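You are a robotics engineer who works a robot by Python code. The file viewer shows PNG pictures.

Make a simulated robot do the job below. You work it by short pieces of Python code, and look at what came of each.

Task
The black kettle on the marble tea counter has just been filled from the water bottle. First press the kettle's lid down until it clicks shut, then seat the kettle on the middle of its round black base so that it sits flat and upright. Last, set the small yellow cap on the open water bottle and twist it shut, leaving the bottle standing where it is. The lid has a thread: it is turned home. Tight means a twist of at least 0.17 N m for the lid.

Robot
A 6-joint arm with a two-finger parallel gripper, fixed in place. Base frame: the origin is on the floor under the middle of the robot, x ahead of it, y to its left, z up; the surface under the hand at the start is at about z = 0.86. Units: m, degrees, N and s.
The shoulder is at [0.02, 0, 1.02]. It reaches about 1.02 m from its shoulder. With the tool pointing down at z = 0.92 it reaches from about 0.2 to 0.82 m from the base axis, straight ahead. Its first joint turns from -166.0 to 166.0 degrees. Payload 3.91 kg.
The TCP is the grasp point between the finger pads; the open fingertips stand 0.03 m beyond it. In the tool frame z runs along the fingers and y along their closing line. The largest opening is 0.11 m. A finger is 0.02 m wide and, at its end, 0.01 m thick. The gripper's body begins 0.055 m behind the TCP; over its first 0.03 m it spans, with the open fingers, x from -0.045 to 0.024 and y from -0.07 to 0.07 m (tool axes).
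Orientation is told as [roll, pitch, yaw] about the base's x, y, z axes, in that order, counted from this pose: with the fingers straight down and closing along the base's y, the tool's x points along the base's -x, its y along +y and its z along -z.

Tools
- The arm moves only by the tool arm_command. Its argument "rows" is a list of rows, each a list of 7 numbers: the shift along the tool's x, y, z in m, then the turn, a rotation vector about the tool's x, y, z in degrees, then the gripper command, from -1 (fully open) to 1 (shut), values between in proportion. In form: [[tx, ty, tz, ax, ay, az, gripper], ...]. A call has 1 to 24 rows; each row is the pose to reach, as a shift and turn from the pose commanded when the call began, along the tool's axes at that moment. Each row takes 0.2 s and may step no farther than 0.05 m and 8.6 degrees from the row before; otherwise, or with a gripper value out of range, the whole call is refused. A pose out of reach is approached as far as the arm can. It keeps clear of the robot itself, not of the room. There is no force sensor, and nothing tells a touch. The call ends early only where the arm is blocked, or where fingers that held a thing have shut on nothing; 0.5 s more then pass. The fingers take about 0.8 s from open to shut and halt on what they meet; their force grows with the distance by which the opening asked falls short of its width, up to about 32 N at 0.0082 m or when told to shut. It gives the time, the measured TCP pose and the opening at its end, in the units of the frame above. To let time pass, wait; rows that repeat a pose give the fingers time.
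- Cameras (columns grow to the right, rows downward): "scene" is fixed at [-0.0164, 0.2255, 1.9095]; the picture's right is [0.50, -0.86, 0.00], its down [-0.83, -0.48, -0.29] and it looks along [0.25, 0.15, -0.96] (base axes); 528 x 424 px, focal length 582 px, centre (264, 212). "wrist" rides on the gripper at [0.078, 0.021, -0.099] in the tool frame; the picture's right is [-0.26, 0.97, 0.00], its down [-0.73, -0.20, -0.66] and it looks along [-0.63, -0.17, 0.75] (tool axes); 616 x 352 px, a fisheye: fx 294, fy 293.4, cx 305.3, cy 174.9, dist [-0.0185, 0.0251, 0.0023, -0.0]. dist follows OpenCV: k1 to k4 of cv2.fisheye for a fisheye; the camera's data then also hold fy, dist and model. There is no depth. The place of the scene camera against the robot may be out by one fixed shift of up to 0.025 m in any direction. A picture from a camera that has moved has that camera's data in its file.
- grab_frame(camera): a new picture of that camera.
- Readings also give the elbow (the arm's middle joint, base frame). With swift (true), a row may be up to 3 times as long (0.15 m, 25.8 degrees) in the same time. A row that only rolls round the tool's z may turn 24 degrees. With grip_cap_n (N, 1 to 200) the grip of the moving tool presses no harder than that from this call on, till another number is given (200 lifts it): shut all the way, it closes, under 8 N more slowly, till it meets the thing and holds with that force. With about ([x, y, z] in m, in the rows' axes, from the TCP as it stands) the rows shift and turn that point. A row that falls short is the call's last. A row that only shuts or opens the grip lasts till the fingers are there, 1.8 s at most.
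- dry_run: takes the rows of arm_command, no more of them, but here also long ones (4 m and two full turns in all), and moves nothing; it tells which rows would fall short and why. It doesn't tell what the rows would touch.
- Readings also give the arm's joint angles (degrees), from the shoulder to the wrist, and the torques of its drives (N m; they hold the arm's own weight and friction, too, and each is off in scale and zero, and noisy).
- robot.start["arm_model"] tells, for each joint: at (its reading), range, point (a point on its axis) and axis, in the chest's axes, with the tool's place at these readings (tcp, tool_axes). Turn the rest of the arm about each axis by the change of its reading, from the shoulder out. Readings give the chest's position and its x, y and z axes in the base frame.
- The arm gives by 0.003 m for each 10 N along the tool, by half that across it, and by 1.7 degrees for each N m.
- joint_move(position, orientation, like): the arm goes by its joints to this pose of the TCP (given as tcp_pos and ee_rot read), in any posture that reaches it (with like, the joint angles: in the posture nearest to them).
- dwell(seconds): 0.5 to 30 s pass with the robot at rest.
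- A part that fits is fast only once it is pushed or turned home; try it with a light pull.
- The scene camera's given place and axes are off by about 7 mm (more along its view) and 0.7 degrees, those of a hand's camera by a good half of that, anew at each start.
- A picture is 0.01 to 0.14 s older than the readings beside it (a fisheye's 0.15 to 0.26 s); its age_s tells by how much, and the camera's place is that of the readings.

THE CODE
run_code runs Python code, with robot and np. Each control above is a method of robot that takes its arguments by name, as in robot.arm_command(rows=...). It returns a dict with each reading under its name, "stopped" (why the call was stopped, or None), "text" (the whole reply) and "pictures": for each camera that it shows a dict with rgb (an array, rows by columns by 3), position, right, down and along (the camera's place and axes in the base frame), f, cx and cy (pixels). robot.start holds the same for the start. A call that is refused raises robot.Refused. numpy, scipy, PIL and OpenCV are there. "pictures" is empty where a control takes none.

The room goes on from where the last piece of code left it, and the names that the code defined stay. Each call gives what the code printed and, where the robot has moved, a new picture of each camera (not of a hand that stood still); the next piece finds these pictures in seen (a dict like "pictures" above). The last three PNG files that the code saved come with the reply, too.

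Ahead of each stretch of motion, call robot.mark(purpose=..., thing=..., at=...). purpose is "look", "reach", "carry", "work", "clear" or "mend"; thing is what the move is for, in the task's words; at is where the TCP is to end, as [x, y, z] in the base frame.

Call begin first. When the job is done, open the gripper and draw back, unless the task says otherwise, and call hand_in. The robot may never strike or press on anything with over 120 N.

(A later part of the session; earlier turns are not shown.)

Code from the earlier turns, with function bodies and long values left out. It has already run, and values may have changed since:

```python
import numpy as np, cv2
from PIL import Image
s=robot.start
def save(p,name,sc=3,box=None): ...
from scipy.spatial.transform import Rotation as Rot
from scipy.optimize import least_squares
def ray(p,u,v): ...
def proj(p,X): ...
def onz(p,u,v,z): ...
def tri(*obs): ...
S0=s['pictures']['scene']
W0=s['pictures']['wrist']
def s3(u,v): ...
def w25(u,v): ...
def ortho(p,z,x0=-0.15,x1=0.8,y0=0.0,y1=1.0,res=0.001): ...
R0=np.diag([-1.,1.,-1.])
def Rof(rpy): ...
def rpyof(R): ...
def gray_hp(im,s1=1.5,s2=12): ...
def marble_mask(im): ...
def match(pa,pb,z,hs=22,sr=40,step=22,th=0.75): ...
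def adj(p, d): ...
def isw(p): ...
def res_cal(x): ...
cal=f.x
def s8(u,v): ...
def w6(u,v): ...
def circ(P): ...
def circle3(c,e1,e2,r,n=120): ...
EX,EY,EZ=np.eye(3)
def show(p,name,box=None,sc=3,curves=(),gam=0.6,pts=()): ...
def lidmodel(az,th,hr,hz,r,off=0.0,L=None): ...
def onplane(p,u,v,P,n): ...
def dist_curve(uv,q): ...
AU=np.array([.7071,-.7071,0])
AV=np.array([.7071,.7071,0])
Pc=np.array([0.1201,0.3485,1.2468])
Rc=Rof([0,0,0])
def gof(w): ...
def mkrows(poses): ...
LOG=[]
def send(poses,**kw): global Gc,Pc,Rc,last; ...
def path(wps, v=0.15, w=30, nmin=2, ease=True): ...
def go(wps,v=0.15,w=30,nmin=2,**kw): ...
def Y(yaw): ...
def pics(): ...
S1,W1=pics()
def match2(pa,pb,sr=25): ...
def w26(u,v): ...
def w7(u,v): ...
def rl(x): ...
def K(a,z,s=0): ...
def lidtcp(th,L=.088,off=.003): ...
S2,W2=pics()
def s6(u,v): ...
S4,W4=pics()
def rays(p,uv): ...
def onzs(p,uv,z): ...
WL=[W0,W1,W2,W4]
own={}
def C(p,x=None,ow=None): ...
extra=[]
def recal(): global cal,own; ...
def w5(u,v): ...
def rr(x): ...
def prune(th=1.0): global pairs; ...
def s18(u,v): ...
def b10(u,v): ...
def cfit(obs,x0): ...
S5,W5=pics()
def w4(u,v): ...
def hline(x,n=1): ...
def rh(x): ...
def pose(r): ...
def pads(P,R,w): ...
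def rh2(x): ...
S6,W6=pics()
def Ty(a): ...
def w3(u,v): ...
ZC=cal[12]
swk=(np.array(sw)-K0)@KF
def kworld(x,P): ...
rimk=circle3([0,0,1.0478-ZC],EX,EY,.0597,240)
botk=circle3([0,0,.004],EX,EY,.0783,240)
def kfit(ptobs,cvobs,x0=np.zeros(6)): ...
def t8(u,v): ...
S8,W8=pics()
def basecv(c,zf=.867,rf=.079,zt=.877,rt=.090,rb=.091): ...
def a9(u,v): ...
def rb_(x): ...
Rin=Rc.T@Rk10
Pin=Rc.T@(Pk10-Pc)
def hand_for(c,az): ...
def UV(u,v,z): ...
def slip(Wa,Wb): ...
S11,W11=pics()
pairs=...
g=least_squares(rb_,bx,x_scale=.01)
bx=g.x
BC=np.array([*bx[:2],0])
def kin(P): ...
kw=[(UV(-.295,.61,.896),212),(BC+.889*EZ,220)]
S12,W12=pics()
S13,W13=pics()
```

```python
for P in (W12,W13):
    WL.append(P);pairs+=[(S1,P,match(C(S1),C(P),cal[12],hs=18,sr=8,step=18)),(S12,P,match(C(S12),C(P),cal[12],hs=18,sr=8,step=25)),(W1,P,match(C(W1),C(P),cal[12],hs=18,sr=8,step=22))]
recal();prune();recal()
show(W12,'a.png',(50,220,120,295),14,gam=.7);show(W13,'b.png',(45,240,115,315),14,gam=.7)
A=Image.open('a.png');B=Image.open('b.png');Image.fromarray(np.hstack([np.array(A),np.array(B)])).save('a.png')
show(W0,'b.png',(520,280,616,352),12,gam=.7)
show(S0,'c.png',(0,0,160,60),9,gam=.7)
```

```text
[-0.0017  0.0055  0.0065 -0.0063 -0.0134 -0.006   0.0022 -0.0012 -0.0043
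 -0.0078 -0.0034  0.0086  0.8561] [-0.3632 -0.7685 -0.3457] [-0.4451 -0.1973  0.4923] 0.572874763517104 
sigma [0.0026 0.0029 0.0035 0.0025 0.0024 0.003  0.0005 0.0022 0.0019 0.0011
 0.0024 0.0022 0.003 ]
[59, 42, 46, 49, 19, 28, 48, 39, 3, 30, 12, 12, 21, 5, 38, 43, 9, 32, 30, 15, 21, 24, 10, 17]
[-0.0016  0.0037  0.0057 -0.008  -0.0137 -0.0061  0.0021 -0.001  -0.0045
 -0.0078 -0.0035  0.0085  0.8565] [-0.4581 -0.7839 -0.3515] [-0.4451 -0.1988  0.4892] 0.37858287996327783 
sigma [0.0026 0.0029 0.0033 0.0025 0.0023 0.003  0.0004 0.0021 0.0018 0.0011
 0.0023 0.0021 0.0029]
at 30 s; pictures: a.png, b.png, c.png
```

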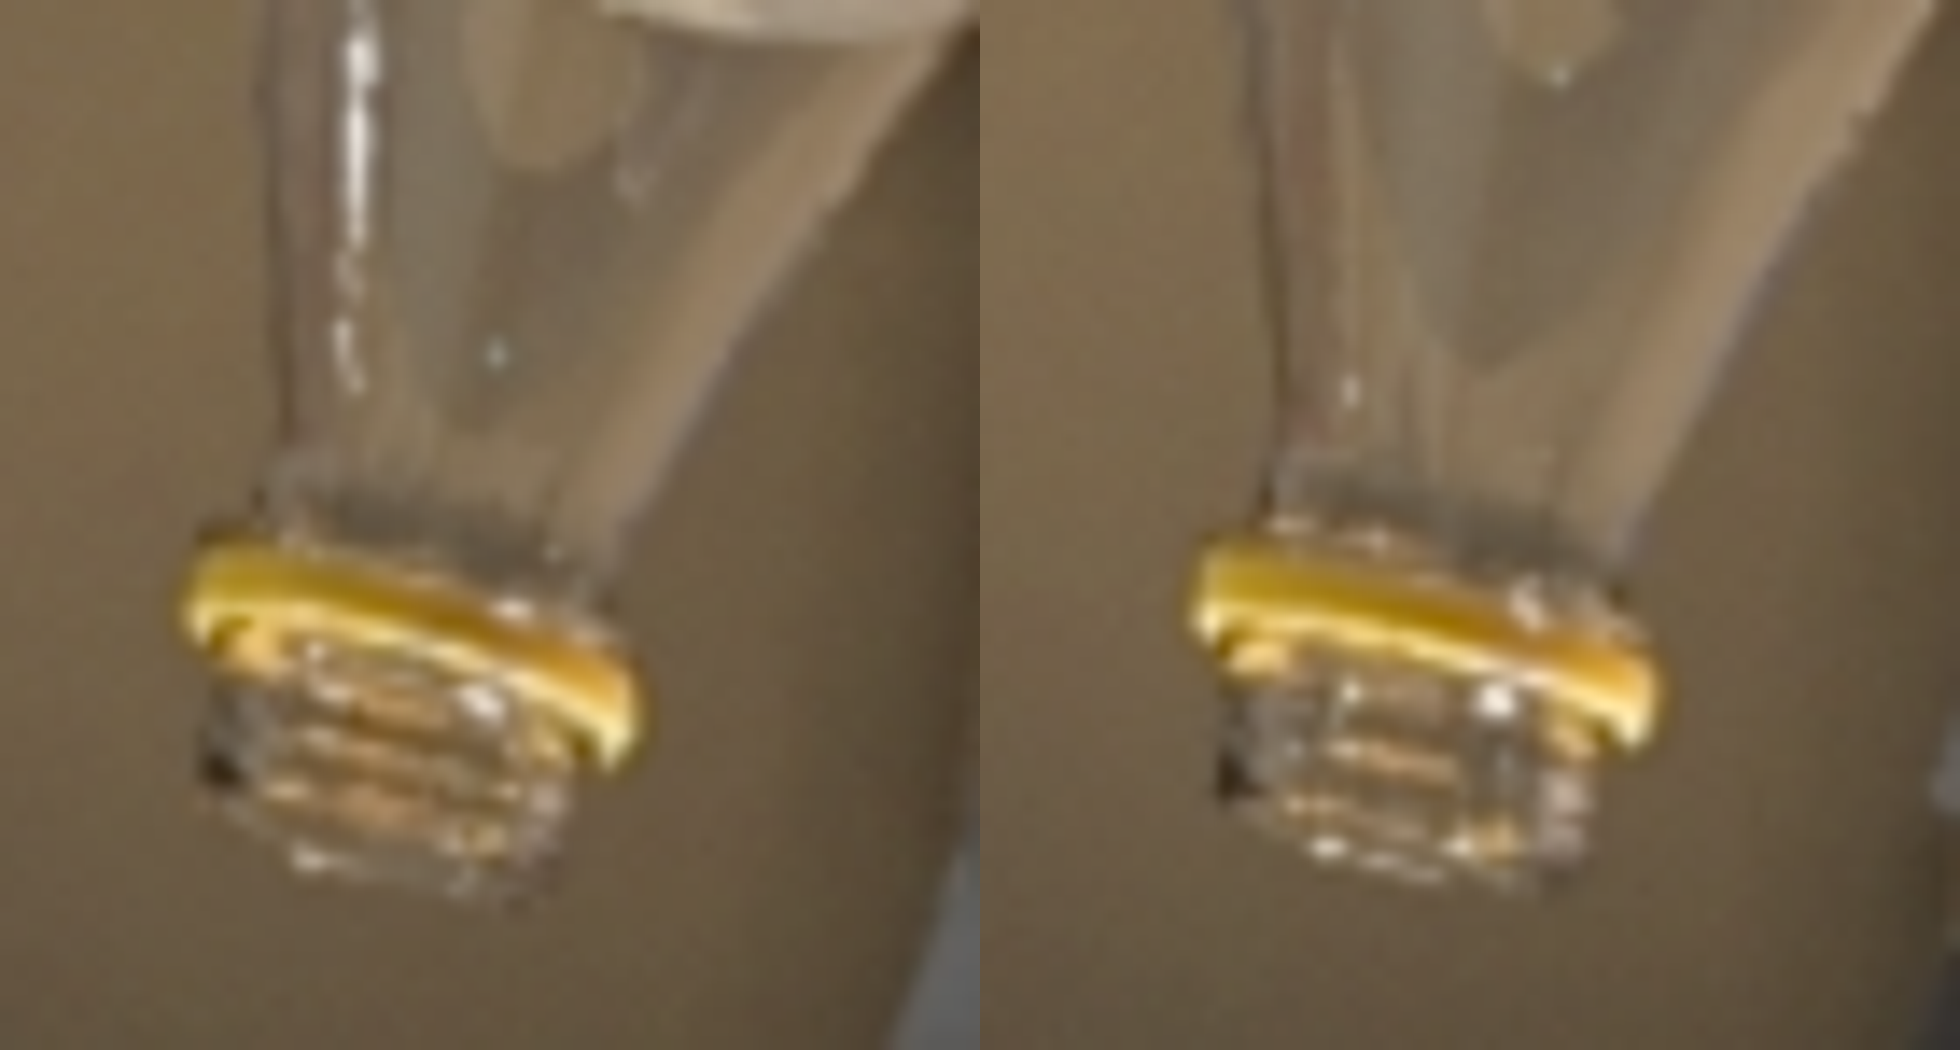

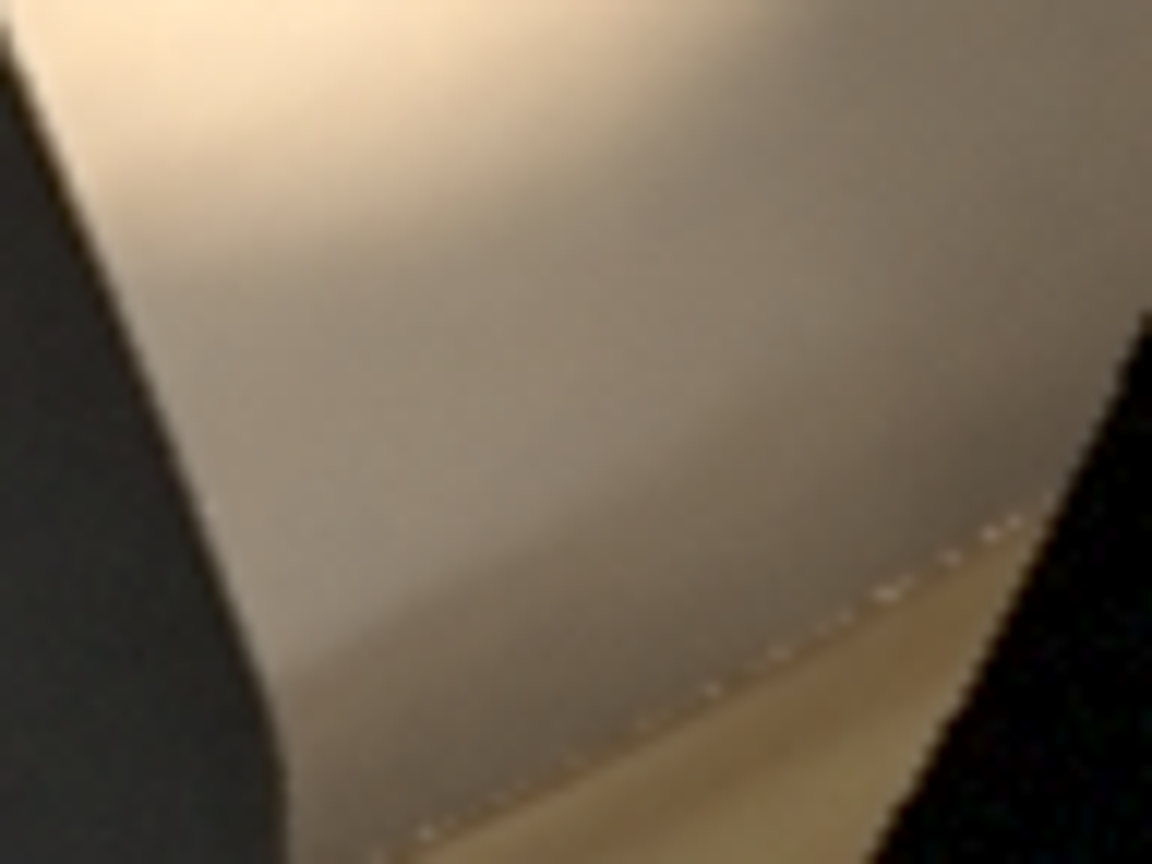

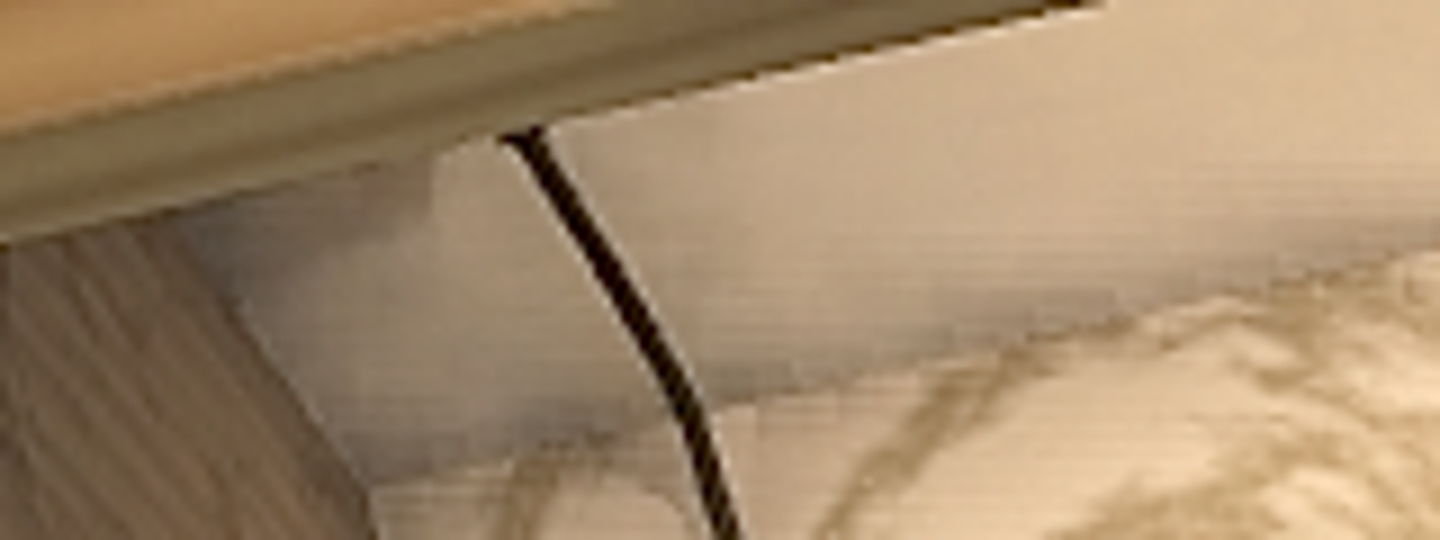

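```python
def px(box,sc): return lambda u,v:(box[0]+(u+.5)/sc-.5,box[1]+(v+.5)/sc-.5)
f1=px((520,280),12);f2=px((0,0),9)
def shelf_res(x):
    r=[]
    for P,L in((W0,[f1(428,833),f1(715,690),f1(1015,520)]),(S0,[f2(5,250),f2(600,115),f2(1090,6)])):
        for q in L: r.append(onplane(C(P),*q,x[0]*AV,AV)[2]-x[1])
    return r
g=least_squares(shelf_res,[.6,1.33]);print('shelf v,z',g.x,g.fun,[onplane(C(W0),*q,g.x[0]*AV,AV)@AU for q in (f1(428,833),f1(1015,520))],'top',onplane(C(S0),*f2(5,138),g.x[0]*AV,AV)[2]);SH=g.x
fa=px((50,220),14);fb=px((45,240),14)
ring=tri((C(S1),*s3(734,214)),(C(W1),*w26(1394,234)),(C(W12),*fa(415,643)),(C(W13),*fb(1425-980,635)),(C(W4),591.5,192.5));print('ring',ring,ring[0]@AU,ring[0]@AV)
NB=ring[0]
nk=[circle3([*NB[:2],z],EX,EY,r_) for z,r_ in((NB[2]+.002,.0155),(NB[2]-.002,.0155),(NB[2]+.013,.0125))]
show(C(W12),'a.png',(50,220,120,295),8,nk,gam=.7);show(C(W13),'b.png',(45,240,115,315),8,nk,gam=.7);show(C(W4),'c.png',(546,160,616,235),8,nk,gam=.7)
show(C(W1),'d.png',(520,72,555,109.5),16,nk,gam=.7);show(C(S1),'e.png',(227,52,262,89.5),16,nk,gam=.7)
def cat(names,out):
    ims=[np.array(Image.open(n)) for n in names];H=max(i.shape[0] for i in ims)
    import os
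    for n in names: os.remove(n)
    Image.fromarray(np.hstack([np.pad(i,((0,H-i.shape[0]),(0,0),(0,0))) for i in ims])).save(out)
cat(['a.png','b.png','c.png'],'n1.png')
show(C(W2),'a.png',(398,138,435,175),16,gam=.7);show(C(W11),'b.png',(140,150,177,187),16,gam=.7);show(C(S1),'c.png',(320,200,357,237),16,gam=.7)
cat(['a.png','b.png','c.png'],'n3.png')
# wrist housing
def wristcv(r_,Rw=.04,hl=.033):
    P,R=pose(r_);c=P+R@[0,0,-.205];q7=r_['joint angles'][6]
    ax=R@Rot.from_euler('z',-(q7-74.07),degrees=True).apply(R0.T@np.array([-0.9615,0.2749,0]));e1=R[:,2];e2=np.cross(ax,e1)
    return [circle3(c+sg*hl*ax,e1,e2,Rw) for sg in(1,-1)]
show(C(S0),'a.png',(165,90,305,230),4.3,wristcv(s),gam=.6)
cat(['d.png','e.png','a.png'],'n2.png')
```

```text
shelf v,z [0.5998 1.3286] [-0.      0.0001 -0.0001 -0.0003  0.0002  0.0001] [np.float64(-0.14861861773709822), np.float64(-0.19923557997350635)] top 1.34839730129099
ring (array([0.3809, 0.5122, 1.0558]), [0.001, 0.0011, 0.0002, 0.0004, 0.0004]) -0.0928193792853535 0.6315124896821748
at 30 s; pictures: n1.png, n3.png, n2.png
```

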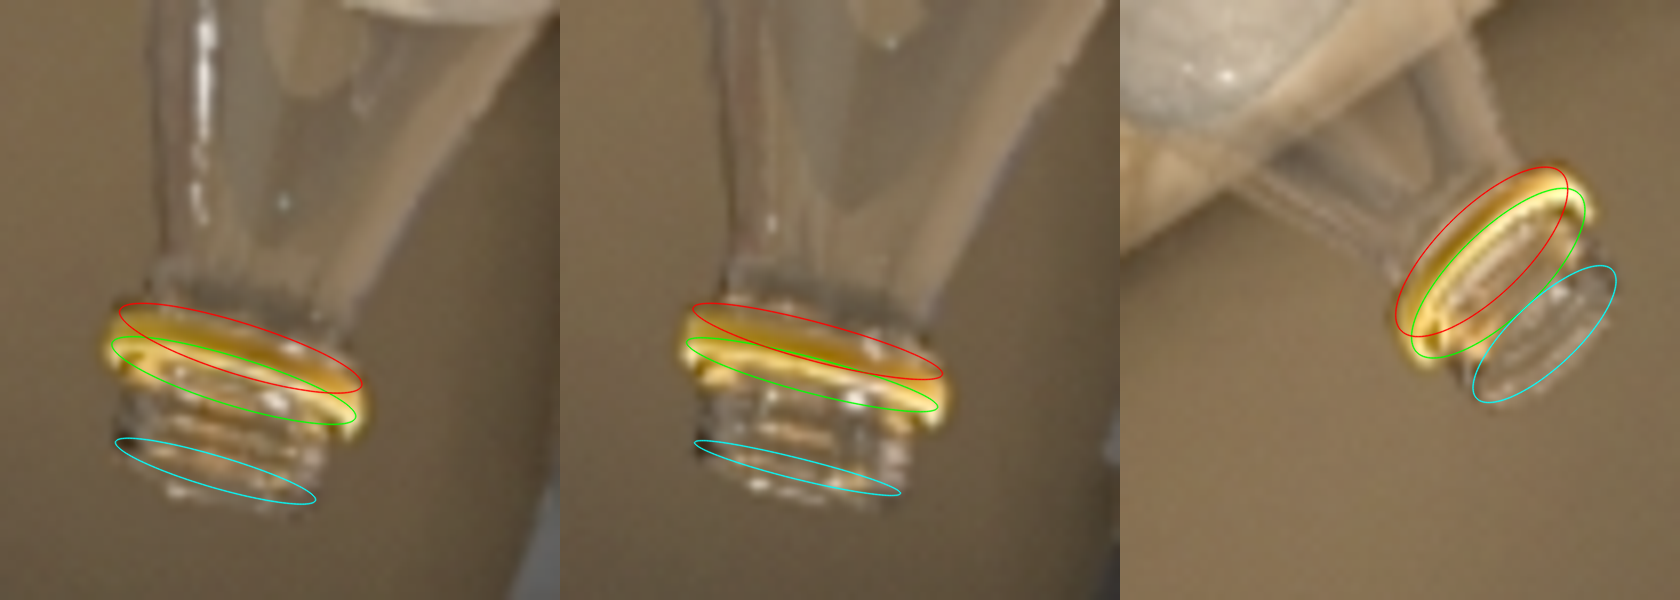

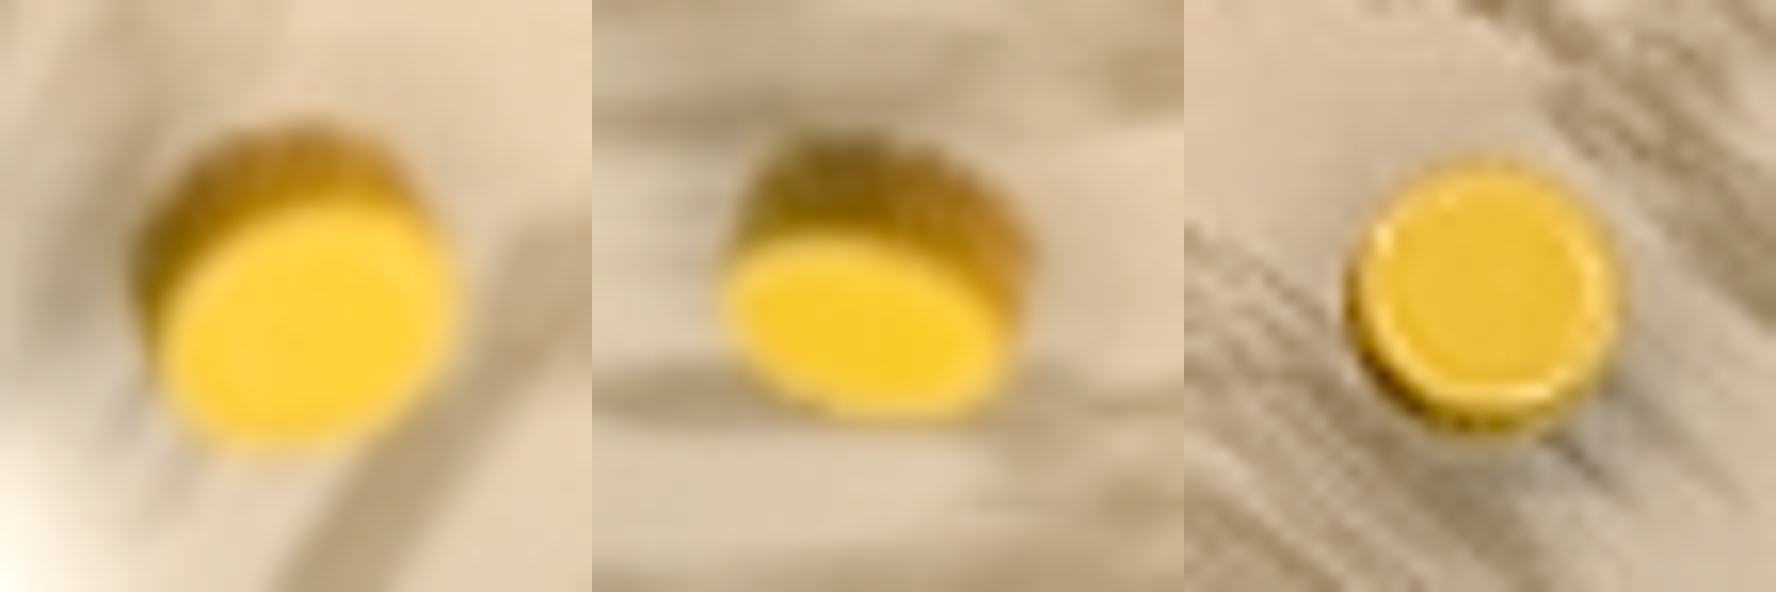

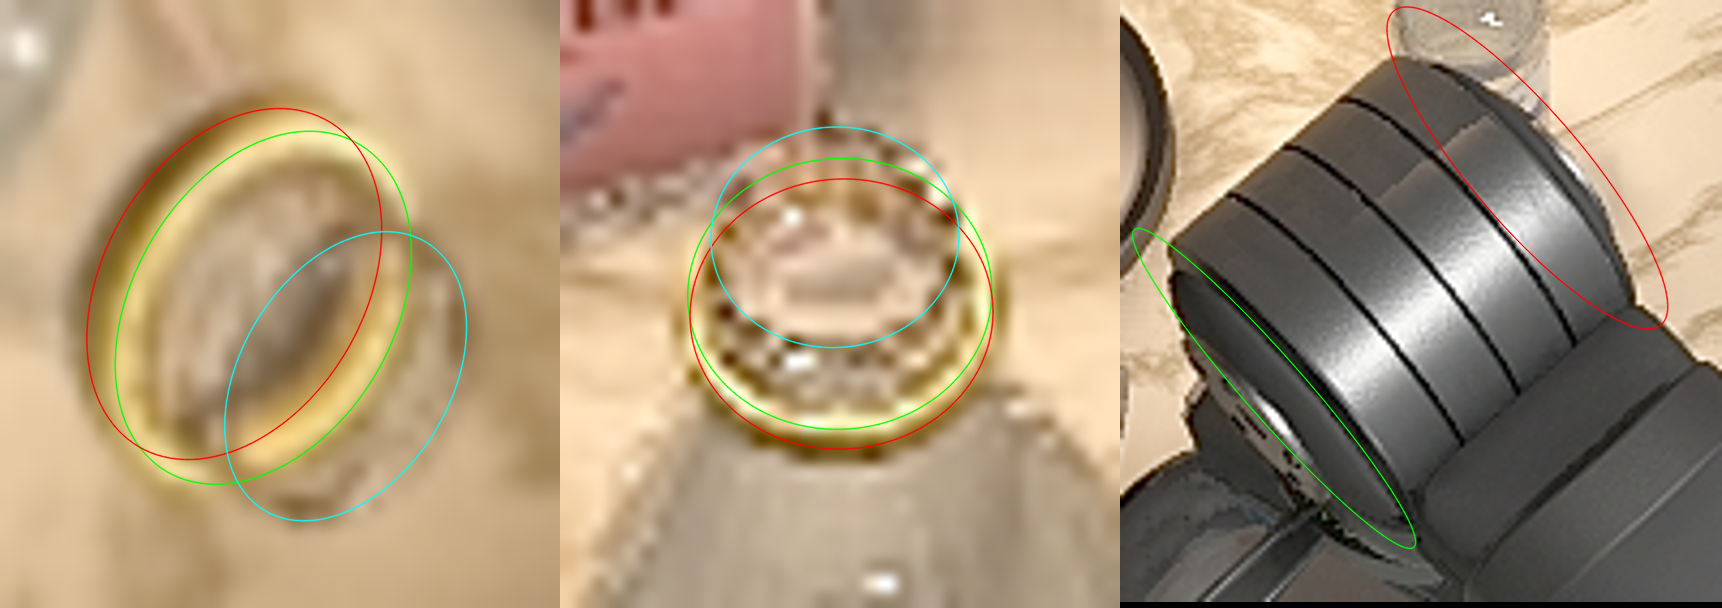

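```python
RD={id(W0):s,id(W5):LOG[4][3],id(W8):LOG[7][3],id(W6):LOG[5][3],id(W4):LOG[3][3]}
for i,(P,b) in enumerate([(W0,(180,120,230,170)),(W0,(390,75,440,125)),(W5,(222,115,272,165))]):
    show(C(P),'%d.png'%i,b,11,pads(*pose(RD[id(P)]),RD[id(P)]['width']),gam=.5)
cat(['0.png','1.png','2.png'],'f1.png')
for i,(P,b) in enumerate([(W5,(335,85,385,135)),(W8,(240,110,290,160)),(W8,(315,88,365,138))]):
    show(C(P),'%d.png'%i,b,11,pads(*pose(RD[id(P)]),RD[id(P)]['width']),gam=.4)
cat(['0.png','1.png','2.png'],'f2.png')
capt=tri((C(W2),*px((398,138),16)(307,325)),(C(W11),*px((140,150),16)(866-592,327)),(C(S1),*px((320,200),16)(1489-1184,290)));print(capt)
CP=capt[0]
ck=[circle3(CP,EX,EY,.0155),circle3([*CP[:2],cal[12]],EX,EY,.0155)]
show(C(W2),'a.png',(398,138,435,175),16,ck,gam=.7);show(C(W11),'b.png',(140,150,177,187),16,ck,gam=.7);show(C(S1),'c.png',(320,200,357,237),16,ck,gam=.7)
cat(['a.png','b.png','c.png'],'n3.png')
```

```text
(array([0.2971, 0.2673, 0.8681]), [0.0003, 0.0005, 0.0003])
at 30 s; pictures: f1.png, f2.png, n3.png
```

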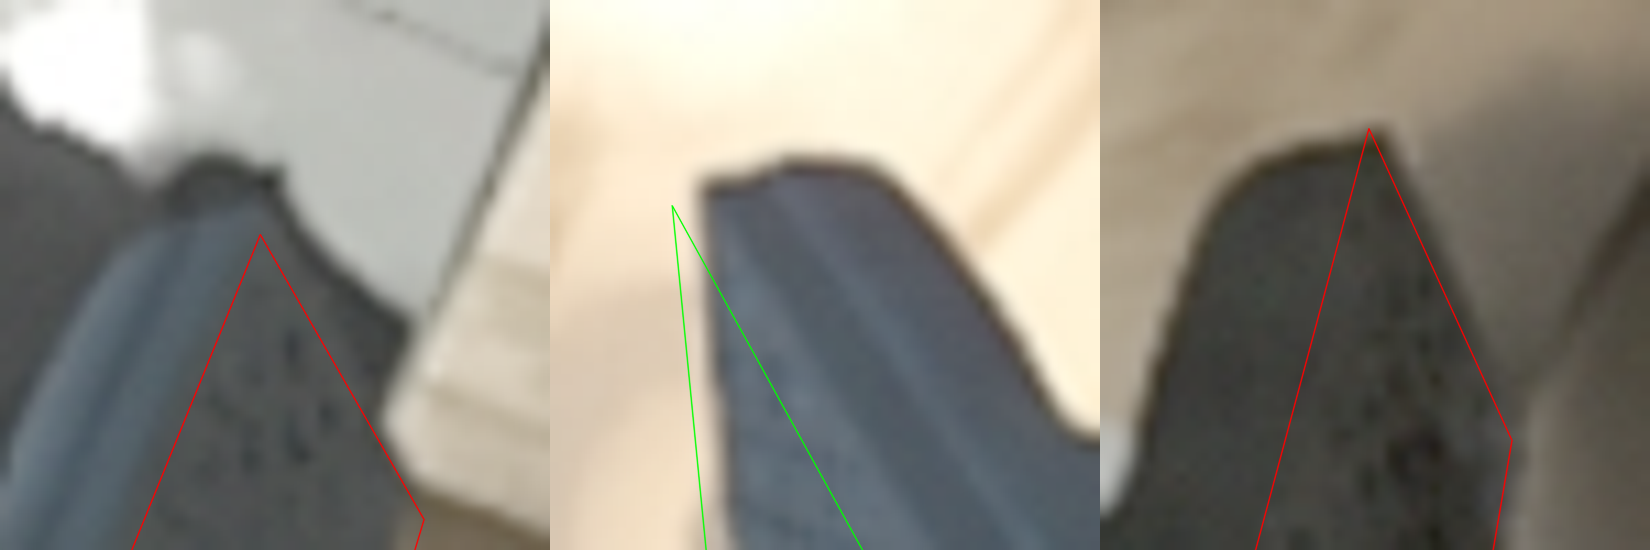

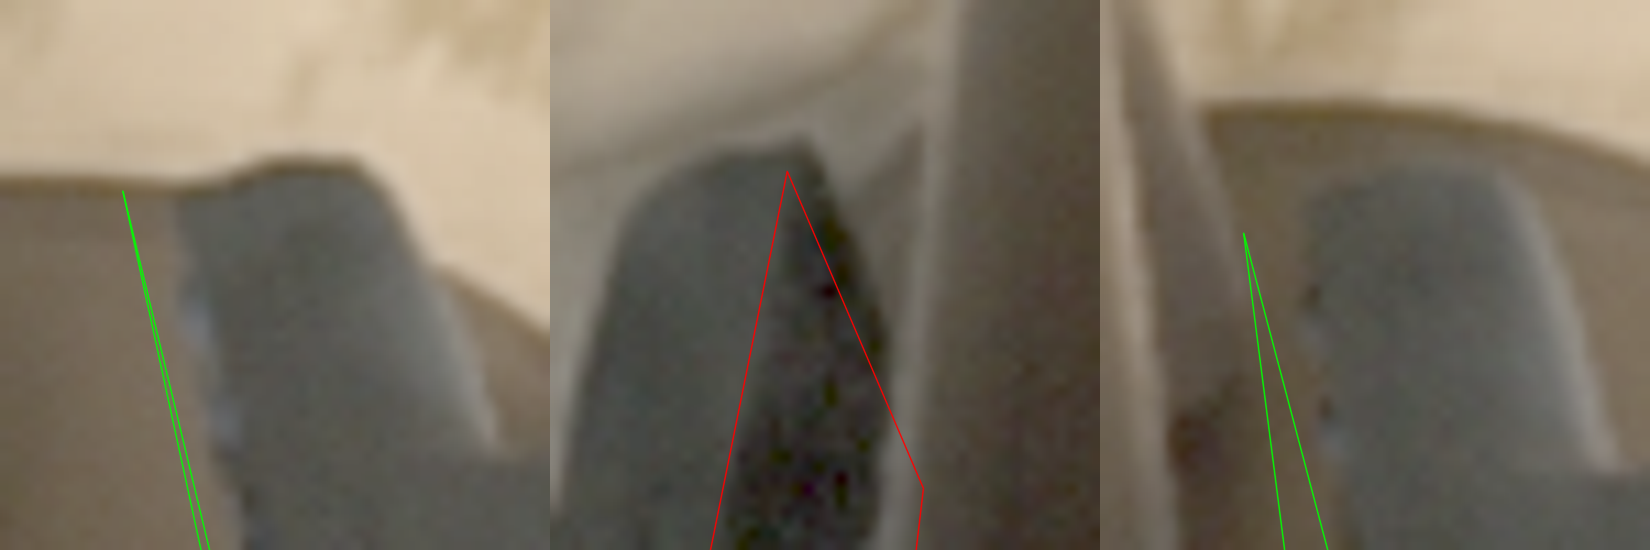

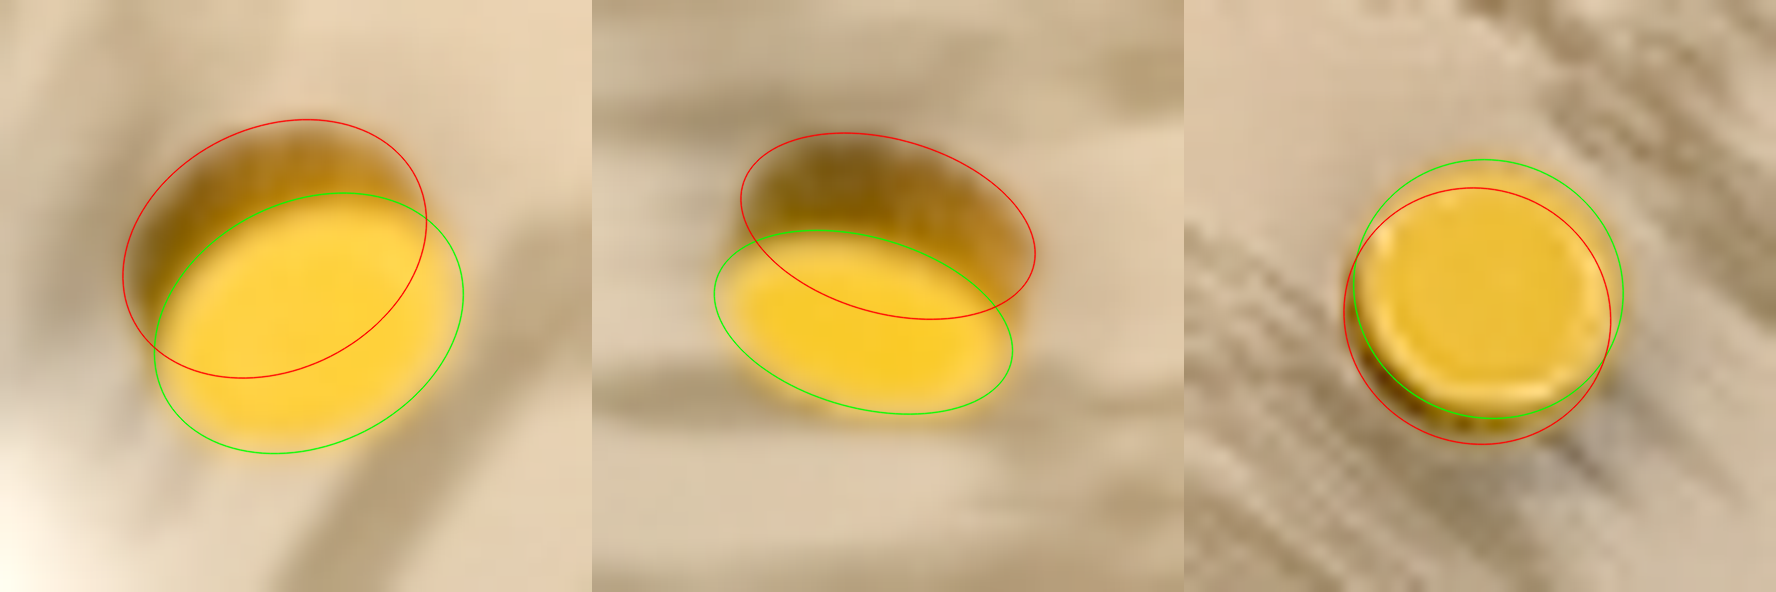

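```python
ms=[]
for P in (W0,W4,W5,W6,W8):
    p_,R_=pose(RD[id(P)]);ms.append(np.r_[R_.T@(P['position']-p_),R_.T@P['right'],R_.T@P['down'],R_.T@P['along']])
ms=np.array(ms);print(ms.mean(0),ms.std(0));mm_=ms.mean(0)
WT=dict(W0);WT.update(position=mm_[:3],right=mm_[3:6],down=mm_[6:9],along=mm_[9:12])
fobs=[(-1,.1102,.01,px((180,120),11)(268,198)),(1,.1102,.01,px((390,75),11)(695-550,180)),(-1,.0541,.01,px((222,115),11)(1385-1100,122)),(1,.0541,.01,px((335,85),11)(168,190)),(-1,.0359,.01,px((240,110),11)(806-550,130)),(1,.0359,.01,px((315,88),11)(1300-1100,195))]
def fing(CC,x):
    r=np.array([proj(CC(WT),[xx,sg*w/2,.03])[0]-uv for sg,w,xx,uv in fobs]);sg=np.array([a[0] for a in fobs])
    J=np.array([(proj(CC(WT),[xx,s_*(w/2+.001),.03])[0]-proj(CC(WT),[xx,s_*w/2,.03])[0]) for s_,w,xx,uv in fobs])
    k=-(r*J).sum()/((J*J).sum()+1);fing.k=k;fing.r=r+k*J
    return np.r_[(r+k*J).ravel()/.5,k/.5]
fing(lambda p:C(p),cal);print(fing.k,fing.r.T)
extra[:]=[fing];recal();fing(lambda p:C(p),cal);print(fing.k,fing.r.T)
for P in WL: print(own[id(P)][:3]*1000,np.degrees(own[id(P)][3:]))
capt=tri((C(W2),*px((398,138),16)(307,325)),(C(W11),*px((140,150),16)(866-592,329)),(C(S1),*px((320,200),16)(1489-1184,290)));print(capt);CP=capt[0]
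ring=tri((C(S1),*s3(734,214)),(C(W1),*w26(1393,233)),(C(W12),*fa(415,643)),(C(W13),*fb(1425-980,635)),(C(W4),591.8,192.5));print('ring',ring);NB=ring[0]
print(least_squares(shelf_res,[.6,1.33]).x)
```

```text
[ 0.0778  0.0216 -0.0992 -0.2566  0.9665 -0.0012 -0.7297 -0.1946 -0.6555
 -0.6338 -0.1674  0.7552] [0.0011 0.0007 0.0004 0.0016 0.0004 0.0013 0.0007 0.0006 0.0008 0.0005
 0.0021 0.0007]
0.585590579231836 [[-3.2696 -2.1754 -2.3896 -2.5729 -2.007  -3.0011]
 [ 2.2551  0.4262  1.5258  0.3533  1.5801  0.7865]]
[-0.0015  0.0043  0.0027 -0.0078 -0.0132 -0.0064  0.0009 -0.0002 -0.0057
 -0.0085 -0.0037  0.0084  0.8573] [-0.4453 -0.7547 -0.3642] [-0.4852 -0.2097  0.4814] 0.3931404072662941 
sigma [0.0025 0.0027 0.0022 0.0025 0.0023 0.0025 0.0003 0.0003 0.0007 0.0011
 0.002  0.0018 0.0009]
0.7199064997486234 [[-0.7412 -0.4287  0.0857 -0.2539  0.4118 -0.5235]
 [ 0.9621 -0.4579  0.2907 -0.7187  0.3768 -0.3451]]
[-0.2009 -0.2079  0.1277] [ 0.0037  0.0204 -0.0046]
[-0.1943  0.02   -0.3457] [ 0.005   0.1313 -0.0005]
[1.3934 0.3979 0.1791] [-0.0912  0.0256  0.0333]
[0.4021 0.2747 0.2607] [-0.0755 -0.1023  0.0418]
[-0.3403  0.1769 -0.0025] [-0.0164 -0.0251 -0.001 ]
[0.8368 0.1515 0.0841] [-0.0061  0.0011  0.063 ]
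[ 0.8156 -0.4111  0.2459] [-0.0107 -0.0572 -0.1565]
[ 0.4067 -0.1205 -0.2093] [0.0956 0.0728 0.0136]
[ 0.9313 -0.0655 -0.3239] [0.0765 0.122  0.0658]
(array([0.2971, 0.2662, 0.8691]), [0.0003, 0.0005, 0.0003])
ring (array([0.3807, 0.5117, 1.0569]), [0.001, 0.0012, 0.0003, 0.0005, 0.0002])
[0.5992 1.3302]
at 30 s; pictures: none, as the robot has not moved
```

```python
ZC=cal[12]
TH=30
def RL(A): return Y(A-180)@Ty(-TH)
# cap's bottom centre in the tool frame: lowest finger corner 1 mm above it and 5.5 mm to the side
Rt=RL(180);capT=np.array([.01,0,.03])+Rt.T@np.array([.0055,0,-.001]);print(capT)
def hand_cap(c,A): return np.array(c)-RL(A)@capT,RL(A)
g50=gof(.05)
hd=np.array([np.cos(np.radians(220)),np.sin(np.radians(220)),0])
CB=np.array([*CP[:2],ZC])
robot.mark(purpose="clear",thing="kettle",at=list(map(float,Pc+.1*hd+.025*EZ)))
ps=[(Pc+.001*EZ,Rc,gof(.03)),(Pc+.001*EZ,Rc,g50)]
Gc=g50
ps+=path([(Pc+.04*hd+.012*EZ,Rc,g50),(Pc+.1*hd+.022*EZ,Rc,g50)],v=.08)
r=send(ps)
S14,W14=pics()
seat=[circle3([*BC[:2],bx[2]+.191],EX,EY,.0597),circle3([*BC[:2],bx[2]+.004],EX,EY,.0783)]+basecv(BC,*bx[2:])[1:2]
show(C(S14),'s.png',(40,10,200,190),6,seat,gam=.5);show(C(W14),'w.png',(170,0,470,240),4,seat,gam=.4)
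if not r['stopped']:
    Pv,Rv=hand_cap(CB+.035*EZ,265)
    robot.mark(purpose="reach",thing="yellow cap",at=list(map(float,hand_cap(CB,265)[0])))
    wp=[(np.array([.115,.52,1.04]),Y(48)@Ty(-19),g50),(np.array([.22,.35,.985]),Y(72)@Ty(-27),g50),(Pv,Rv,g50)]
    d=robot.dry_run(rows=mkrows(path(wp,v=.17)))['text'];print(d)
    if 'every row is in reach' in d:
        r=go(wp,v=.17);S15,W15=pics()
        ck=[circle3(CP,EX,EY,.0153),circle3(CB,EX,EY,.0153)]
        show(C(W15),'w2.png',(230,20,400,170),7,ck,gam=.7)
```

```text
[0.0057 0.     0.0336]
t 32.6 stopped None cmd [0.1156 0.5902 1.0411] [  0.3 -15.5  40.1] | tcp [0.1158, 0.5905, 1.0411] [0.3, -15.6, 40.0] w 0.0493 
   q [-84.5, 30.6, 0.0, 78.4, -12.3, 60.0, 49.6] tq [-0.14, -21.51, -0.56, -10.19, -0.05, -0.27, -0.02]
every row is in reach
t 35.9 stopped None cmd [0.296  0.2544 0.9243] [  0. -30.  85.] | tcp [0.2962, 0.2531, 0.9254] [0.2, -30.1, 85.0] w 0.0493 
   q [-29.5, 15.2, 0.0, 126.2, 52.3, 31.5, -99.3] tq [-0.47, -11.12, -0.36, -6.63, 0.3, 0.0, -0.04]
at 36 s; pictures: scene, wrist, s.png, w.png, w2.png
```

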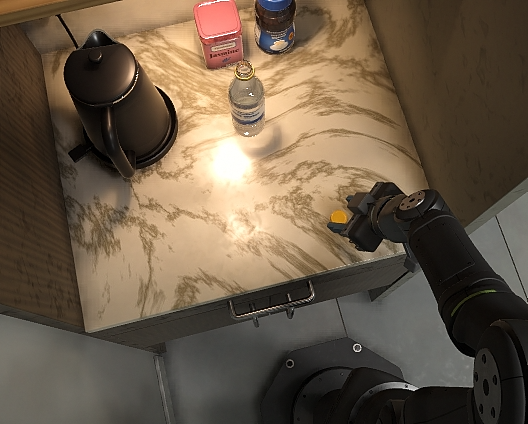

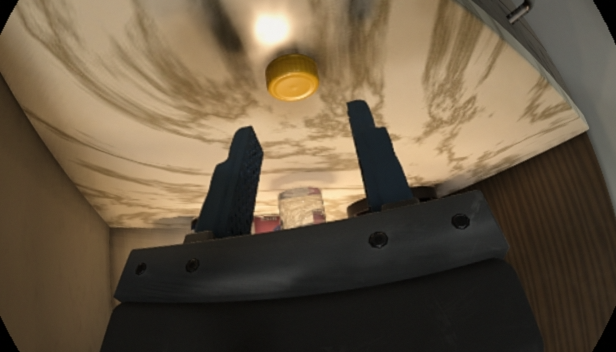

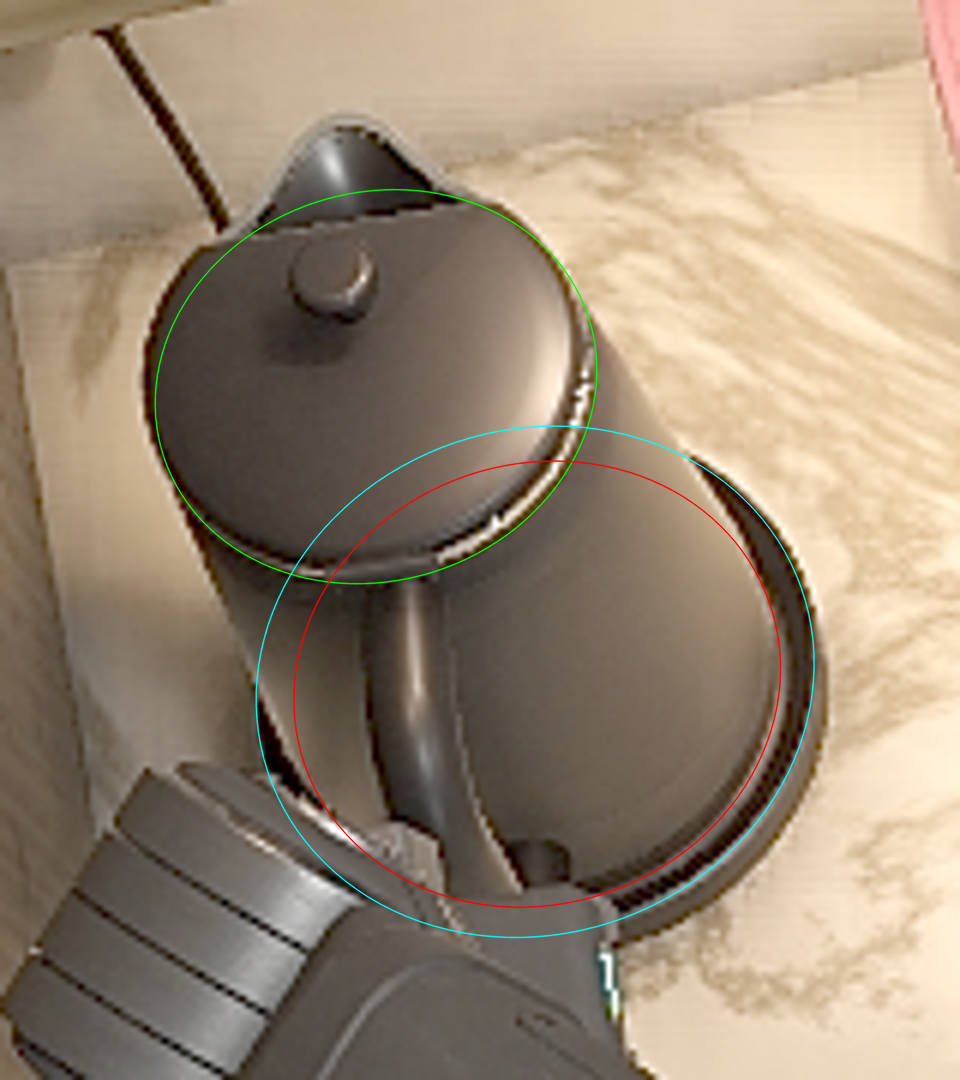

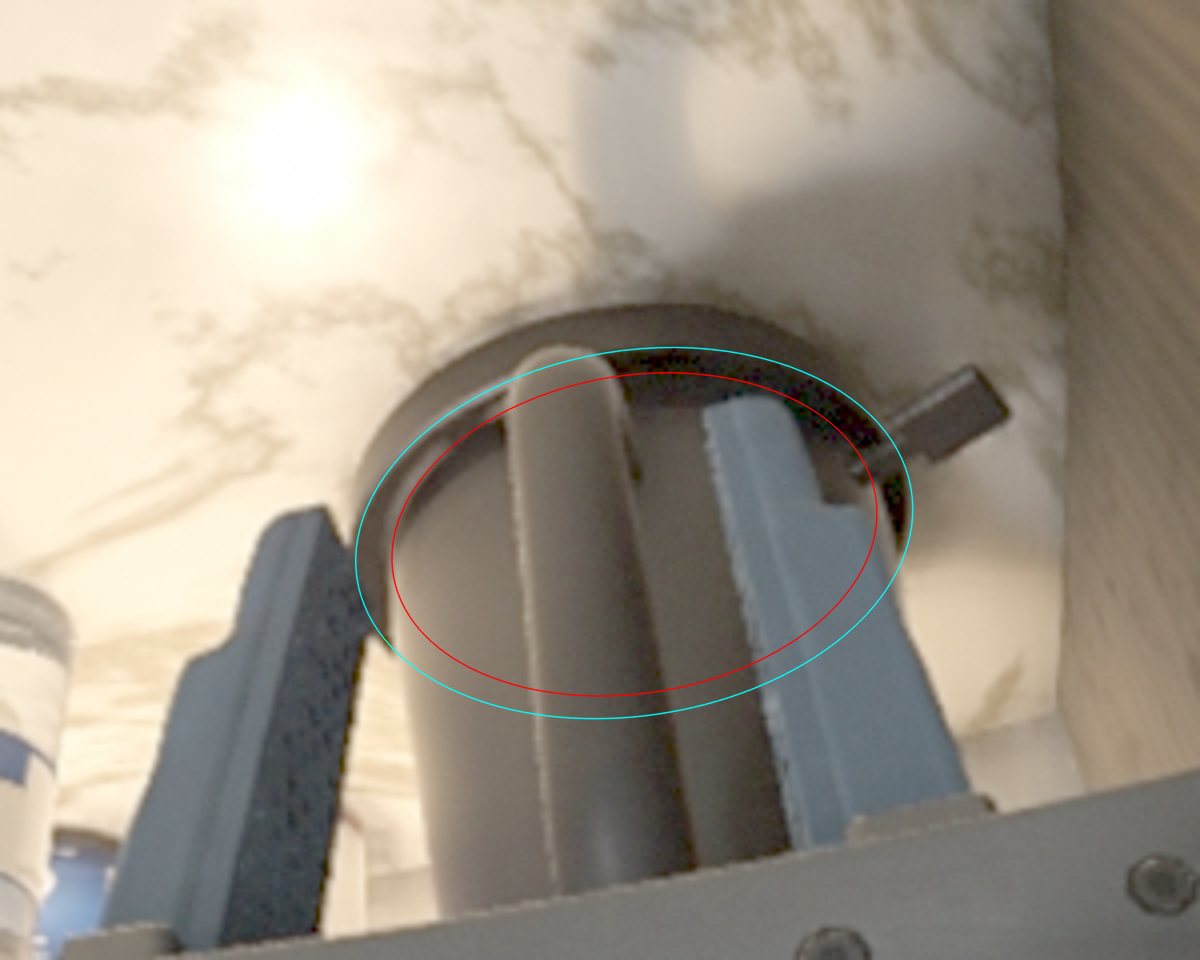

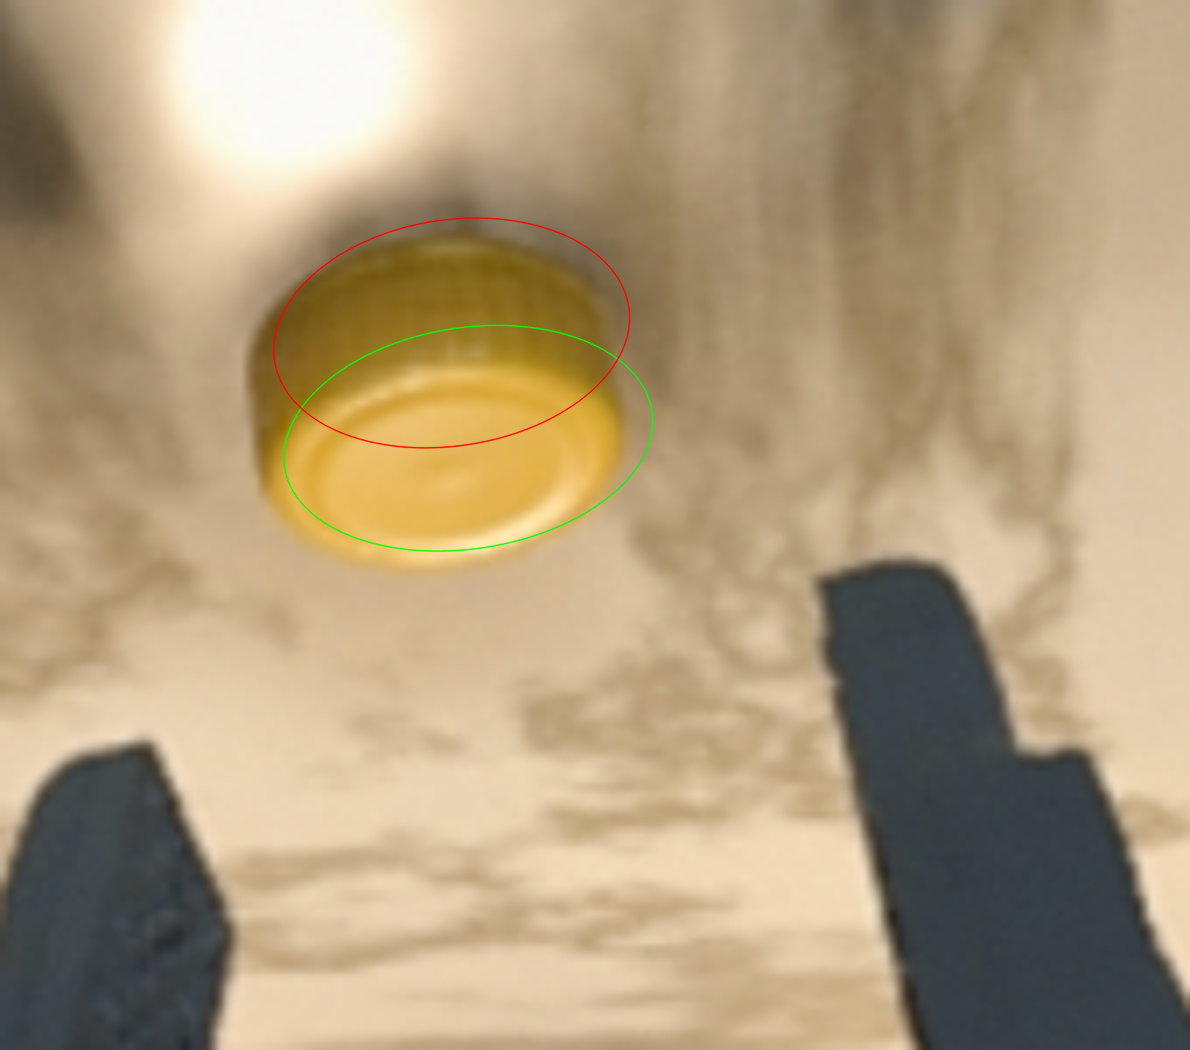

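```python
for P in (W14,W15):
    WL.append(P);pairs+=[(S1,P,match(C(S1),C(P),cal[12],hs=16,sr=10,step=16)),(S15,P,match(C(S15),C(P),cal[12],hs=16,sr=10,step=20)),(W2,P,match(C(W2),C(P),cal[12],hs=16,sr=10,step=20))]
recal();prune(1.3);recal();ZC=cal[12]
print(own[id(W15)][:3]*1000,np.degrees(own[id(W15)][3:]))
f7=px((230,20),7)
cb=[f7(*q) for q in [(247,365),(275,315),(330,268),(390,243),(455,234),(520,245),(575,277),(600,315)]]
ct=[f7(*q) for q in [(263,490),(300,540),(360,566),(425,572),(500,558),(565,527),(610,480),(624,430)]]
def capfit(P,cb,ct,x0,r=None,zb=None,H=None):
    def rs(x):
        rr_=x[4] if r is None else r
        a=[np.linalg.norm(onzs(P,np.array(L),z)[:,:2]-x[:2],axis=1)-rr_+dr for L,z,dr in((cb,x[2],0),(ct,x[2]+x[3],.0004)) if len(L)]
        return np.r_[np.concatenate(a)*1000/.3,0 if zb is None else (x[2]-zb)/.0003,0 if H is None else (x[3]-H)/.0002,(x[4]-.015)/.002]
    g=least_squares(rs,x0,x_scale=.01);return g.x,g.fun.std()
x,sg=capfit(C(W15),cb,ct,[*CB,.012,.015],zb=ZC);print(x,sg);capx=x
def truepose(P):
    # the tool's pose implied by the registered picture
    a=C(P);b=C(WT);R=np.c_[a['right'],a['down'],a['along']]@np.c_[b['right'],b['down'],b['along']].T
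    return a['position']-R@b['position'],R
Pt,Rtr=truepose(W15);print('true-cmd',Pt-Pc,rpyof(Rtr))
print(tri((C(W2),*px((398,138),16)(307,325)),(C(W11),*px((140,150),16)(866-592,329)),(C(S1),*px((320,200),16)(1489-1184,290)),(C(W15),*f7(442,472))))
show(C(W15),'w2.png',(230,20,400,170),7,[circle3(x[:3],EX,EY,x[4]),circle3(x[:3]+x[3]*EZ,EX,EY,x[4])],gam=.7)
show(C(S15),'s.png',(310,180,400,260),10,[circle3(x[:3]+x[3]*EZ,EX,EY,x[4])]+pads(Pt,Rtr,.0507),gam=.6)
```

```text
[-0.002   0.0027  0.0024 -0.0077 -0.0127 -0.0123  0.0006 -0.0002 -0.0055
 -0.0086  0.0002  0.0047  0.8574] [-0.4421 -0.7259 -0.7021] [-0.4906  0.0112  0.2695] 0.6864621952034782 
sigma [0.002  0.0021 0.002  0.002  0.0018 0.0016 0.0003 0.0002 0.0006 0.0008
 0.0016 0.0011 0.0005]
[59, 42, 46, 49, 19, 28, 48, 39, 3, 30, 12, 12, 21, 5, 38, 43, 9, 32, 30, 14, 21, 24, 10, 17, 99, 79, 66, 65, 87, 33]
[-0.0019  0.0029  0.0025 -0.0076 -0.0128 -0.012   0.0006 -0.0003 -0.0056
 -0.0087  0.0001  0.0048  0.8575] [-0.4378 -0.7335 -0.6867] [-0.4972  0.0039  0.2761] 0.44502463792817093 
sigma [0.002  0.0021 0.0019 0.002  0.0018 0.0016 0.0003 0.0002 0.0006 0.0008
 0.0015 0.0011 0.0005]
[ 0.5512 -0.2581 -0.5001] [-0.0381 -0.2382 -0.0002]
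[0.2997 0.267  0.8575 0.0125 0.0154] 0.7928984052570748
true-cmd [ 0.0009 -0.0017  0.0001] [ -0.0139 -29.9977  84.6973]
(array([0.2994, 0.2673, 0.8694]), [0.0005, 0.0003, 0.0005, 0.0008])
at 36 s; pictures: w2.png, s.png
```

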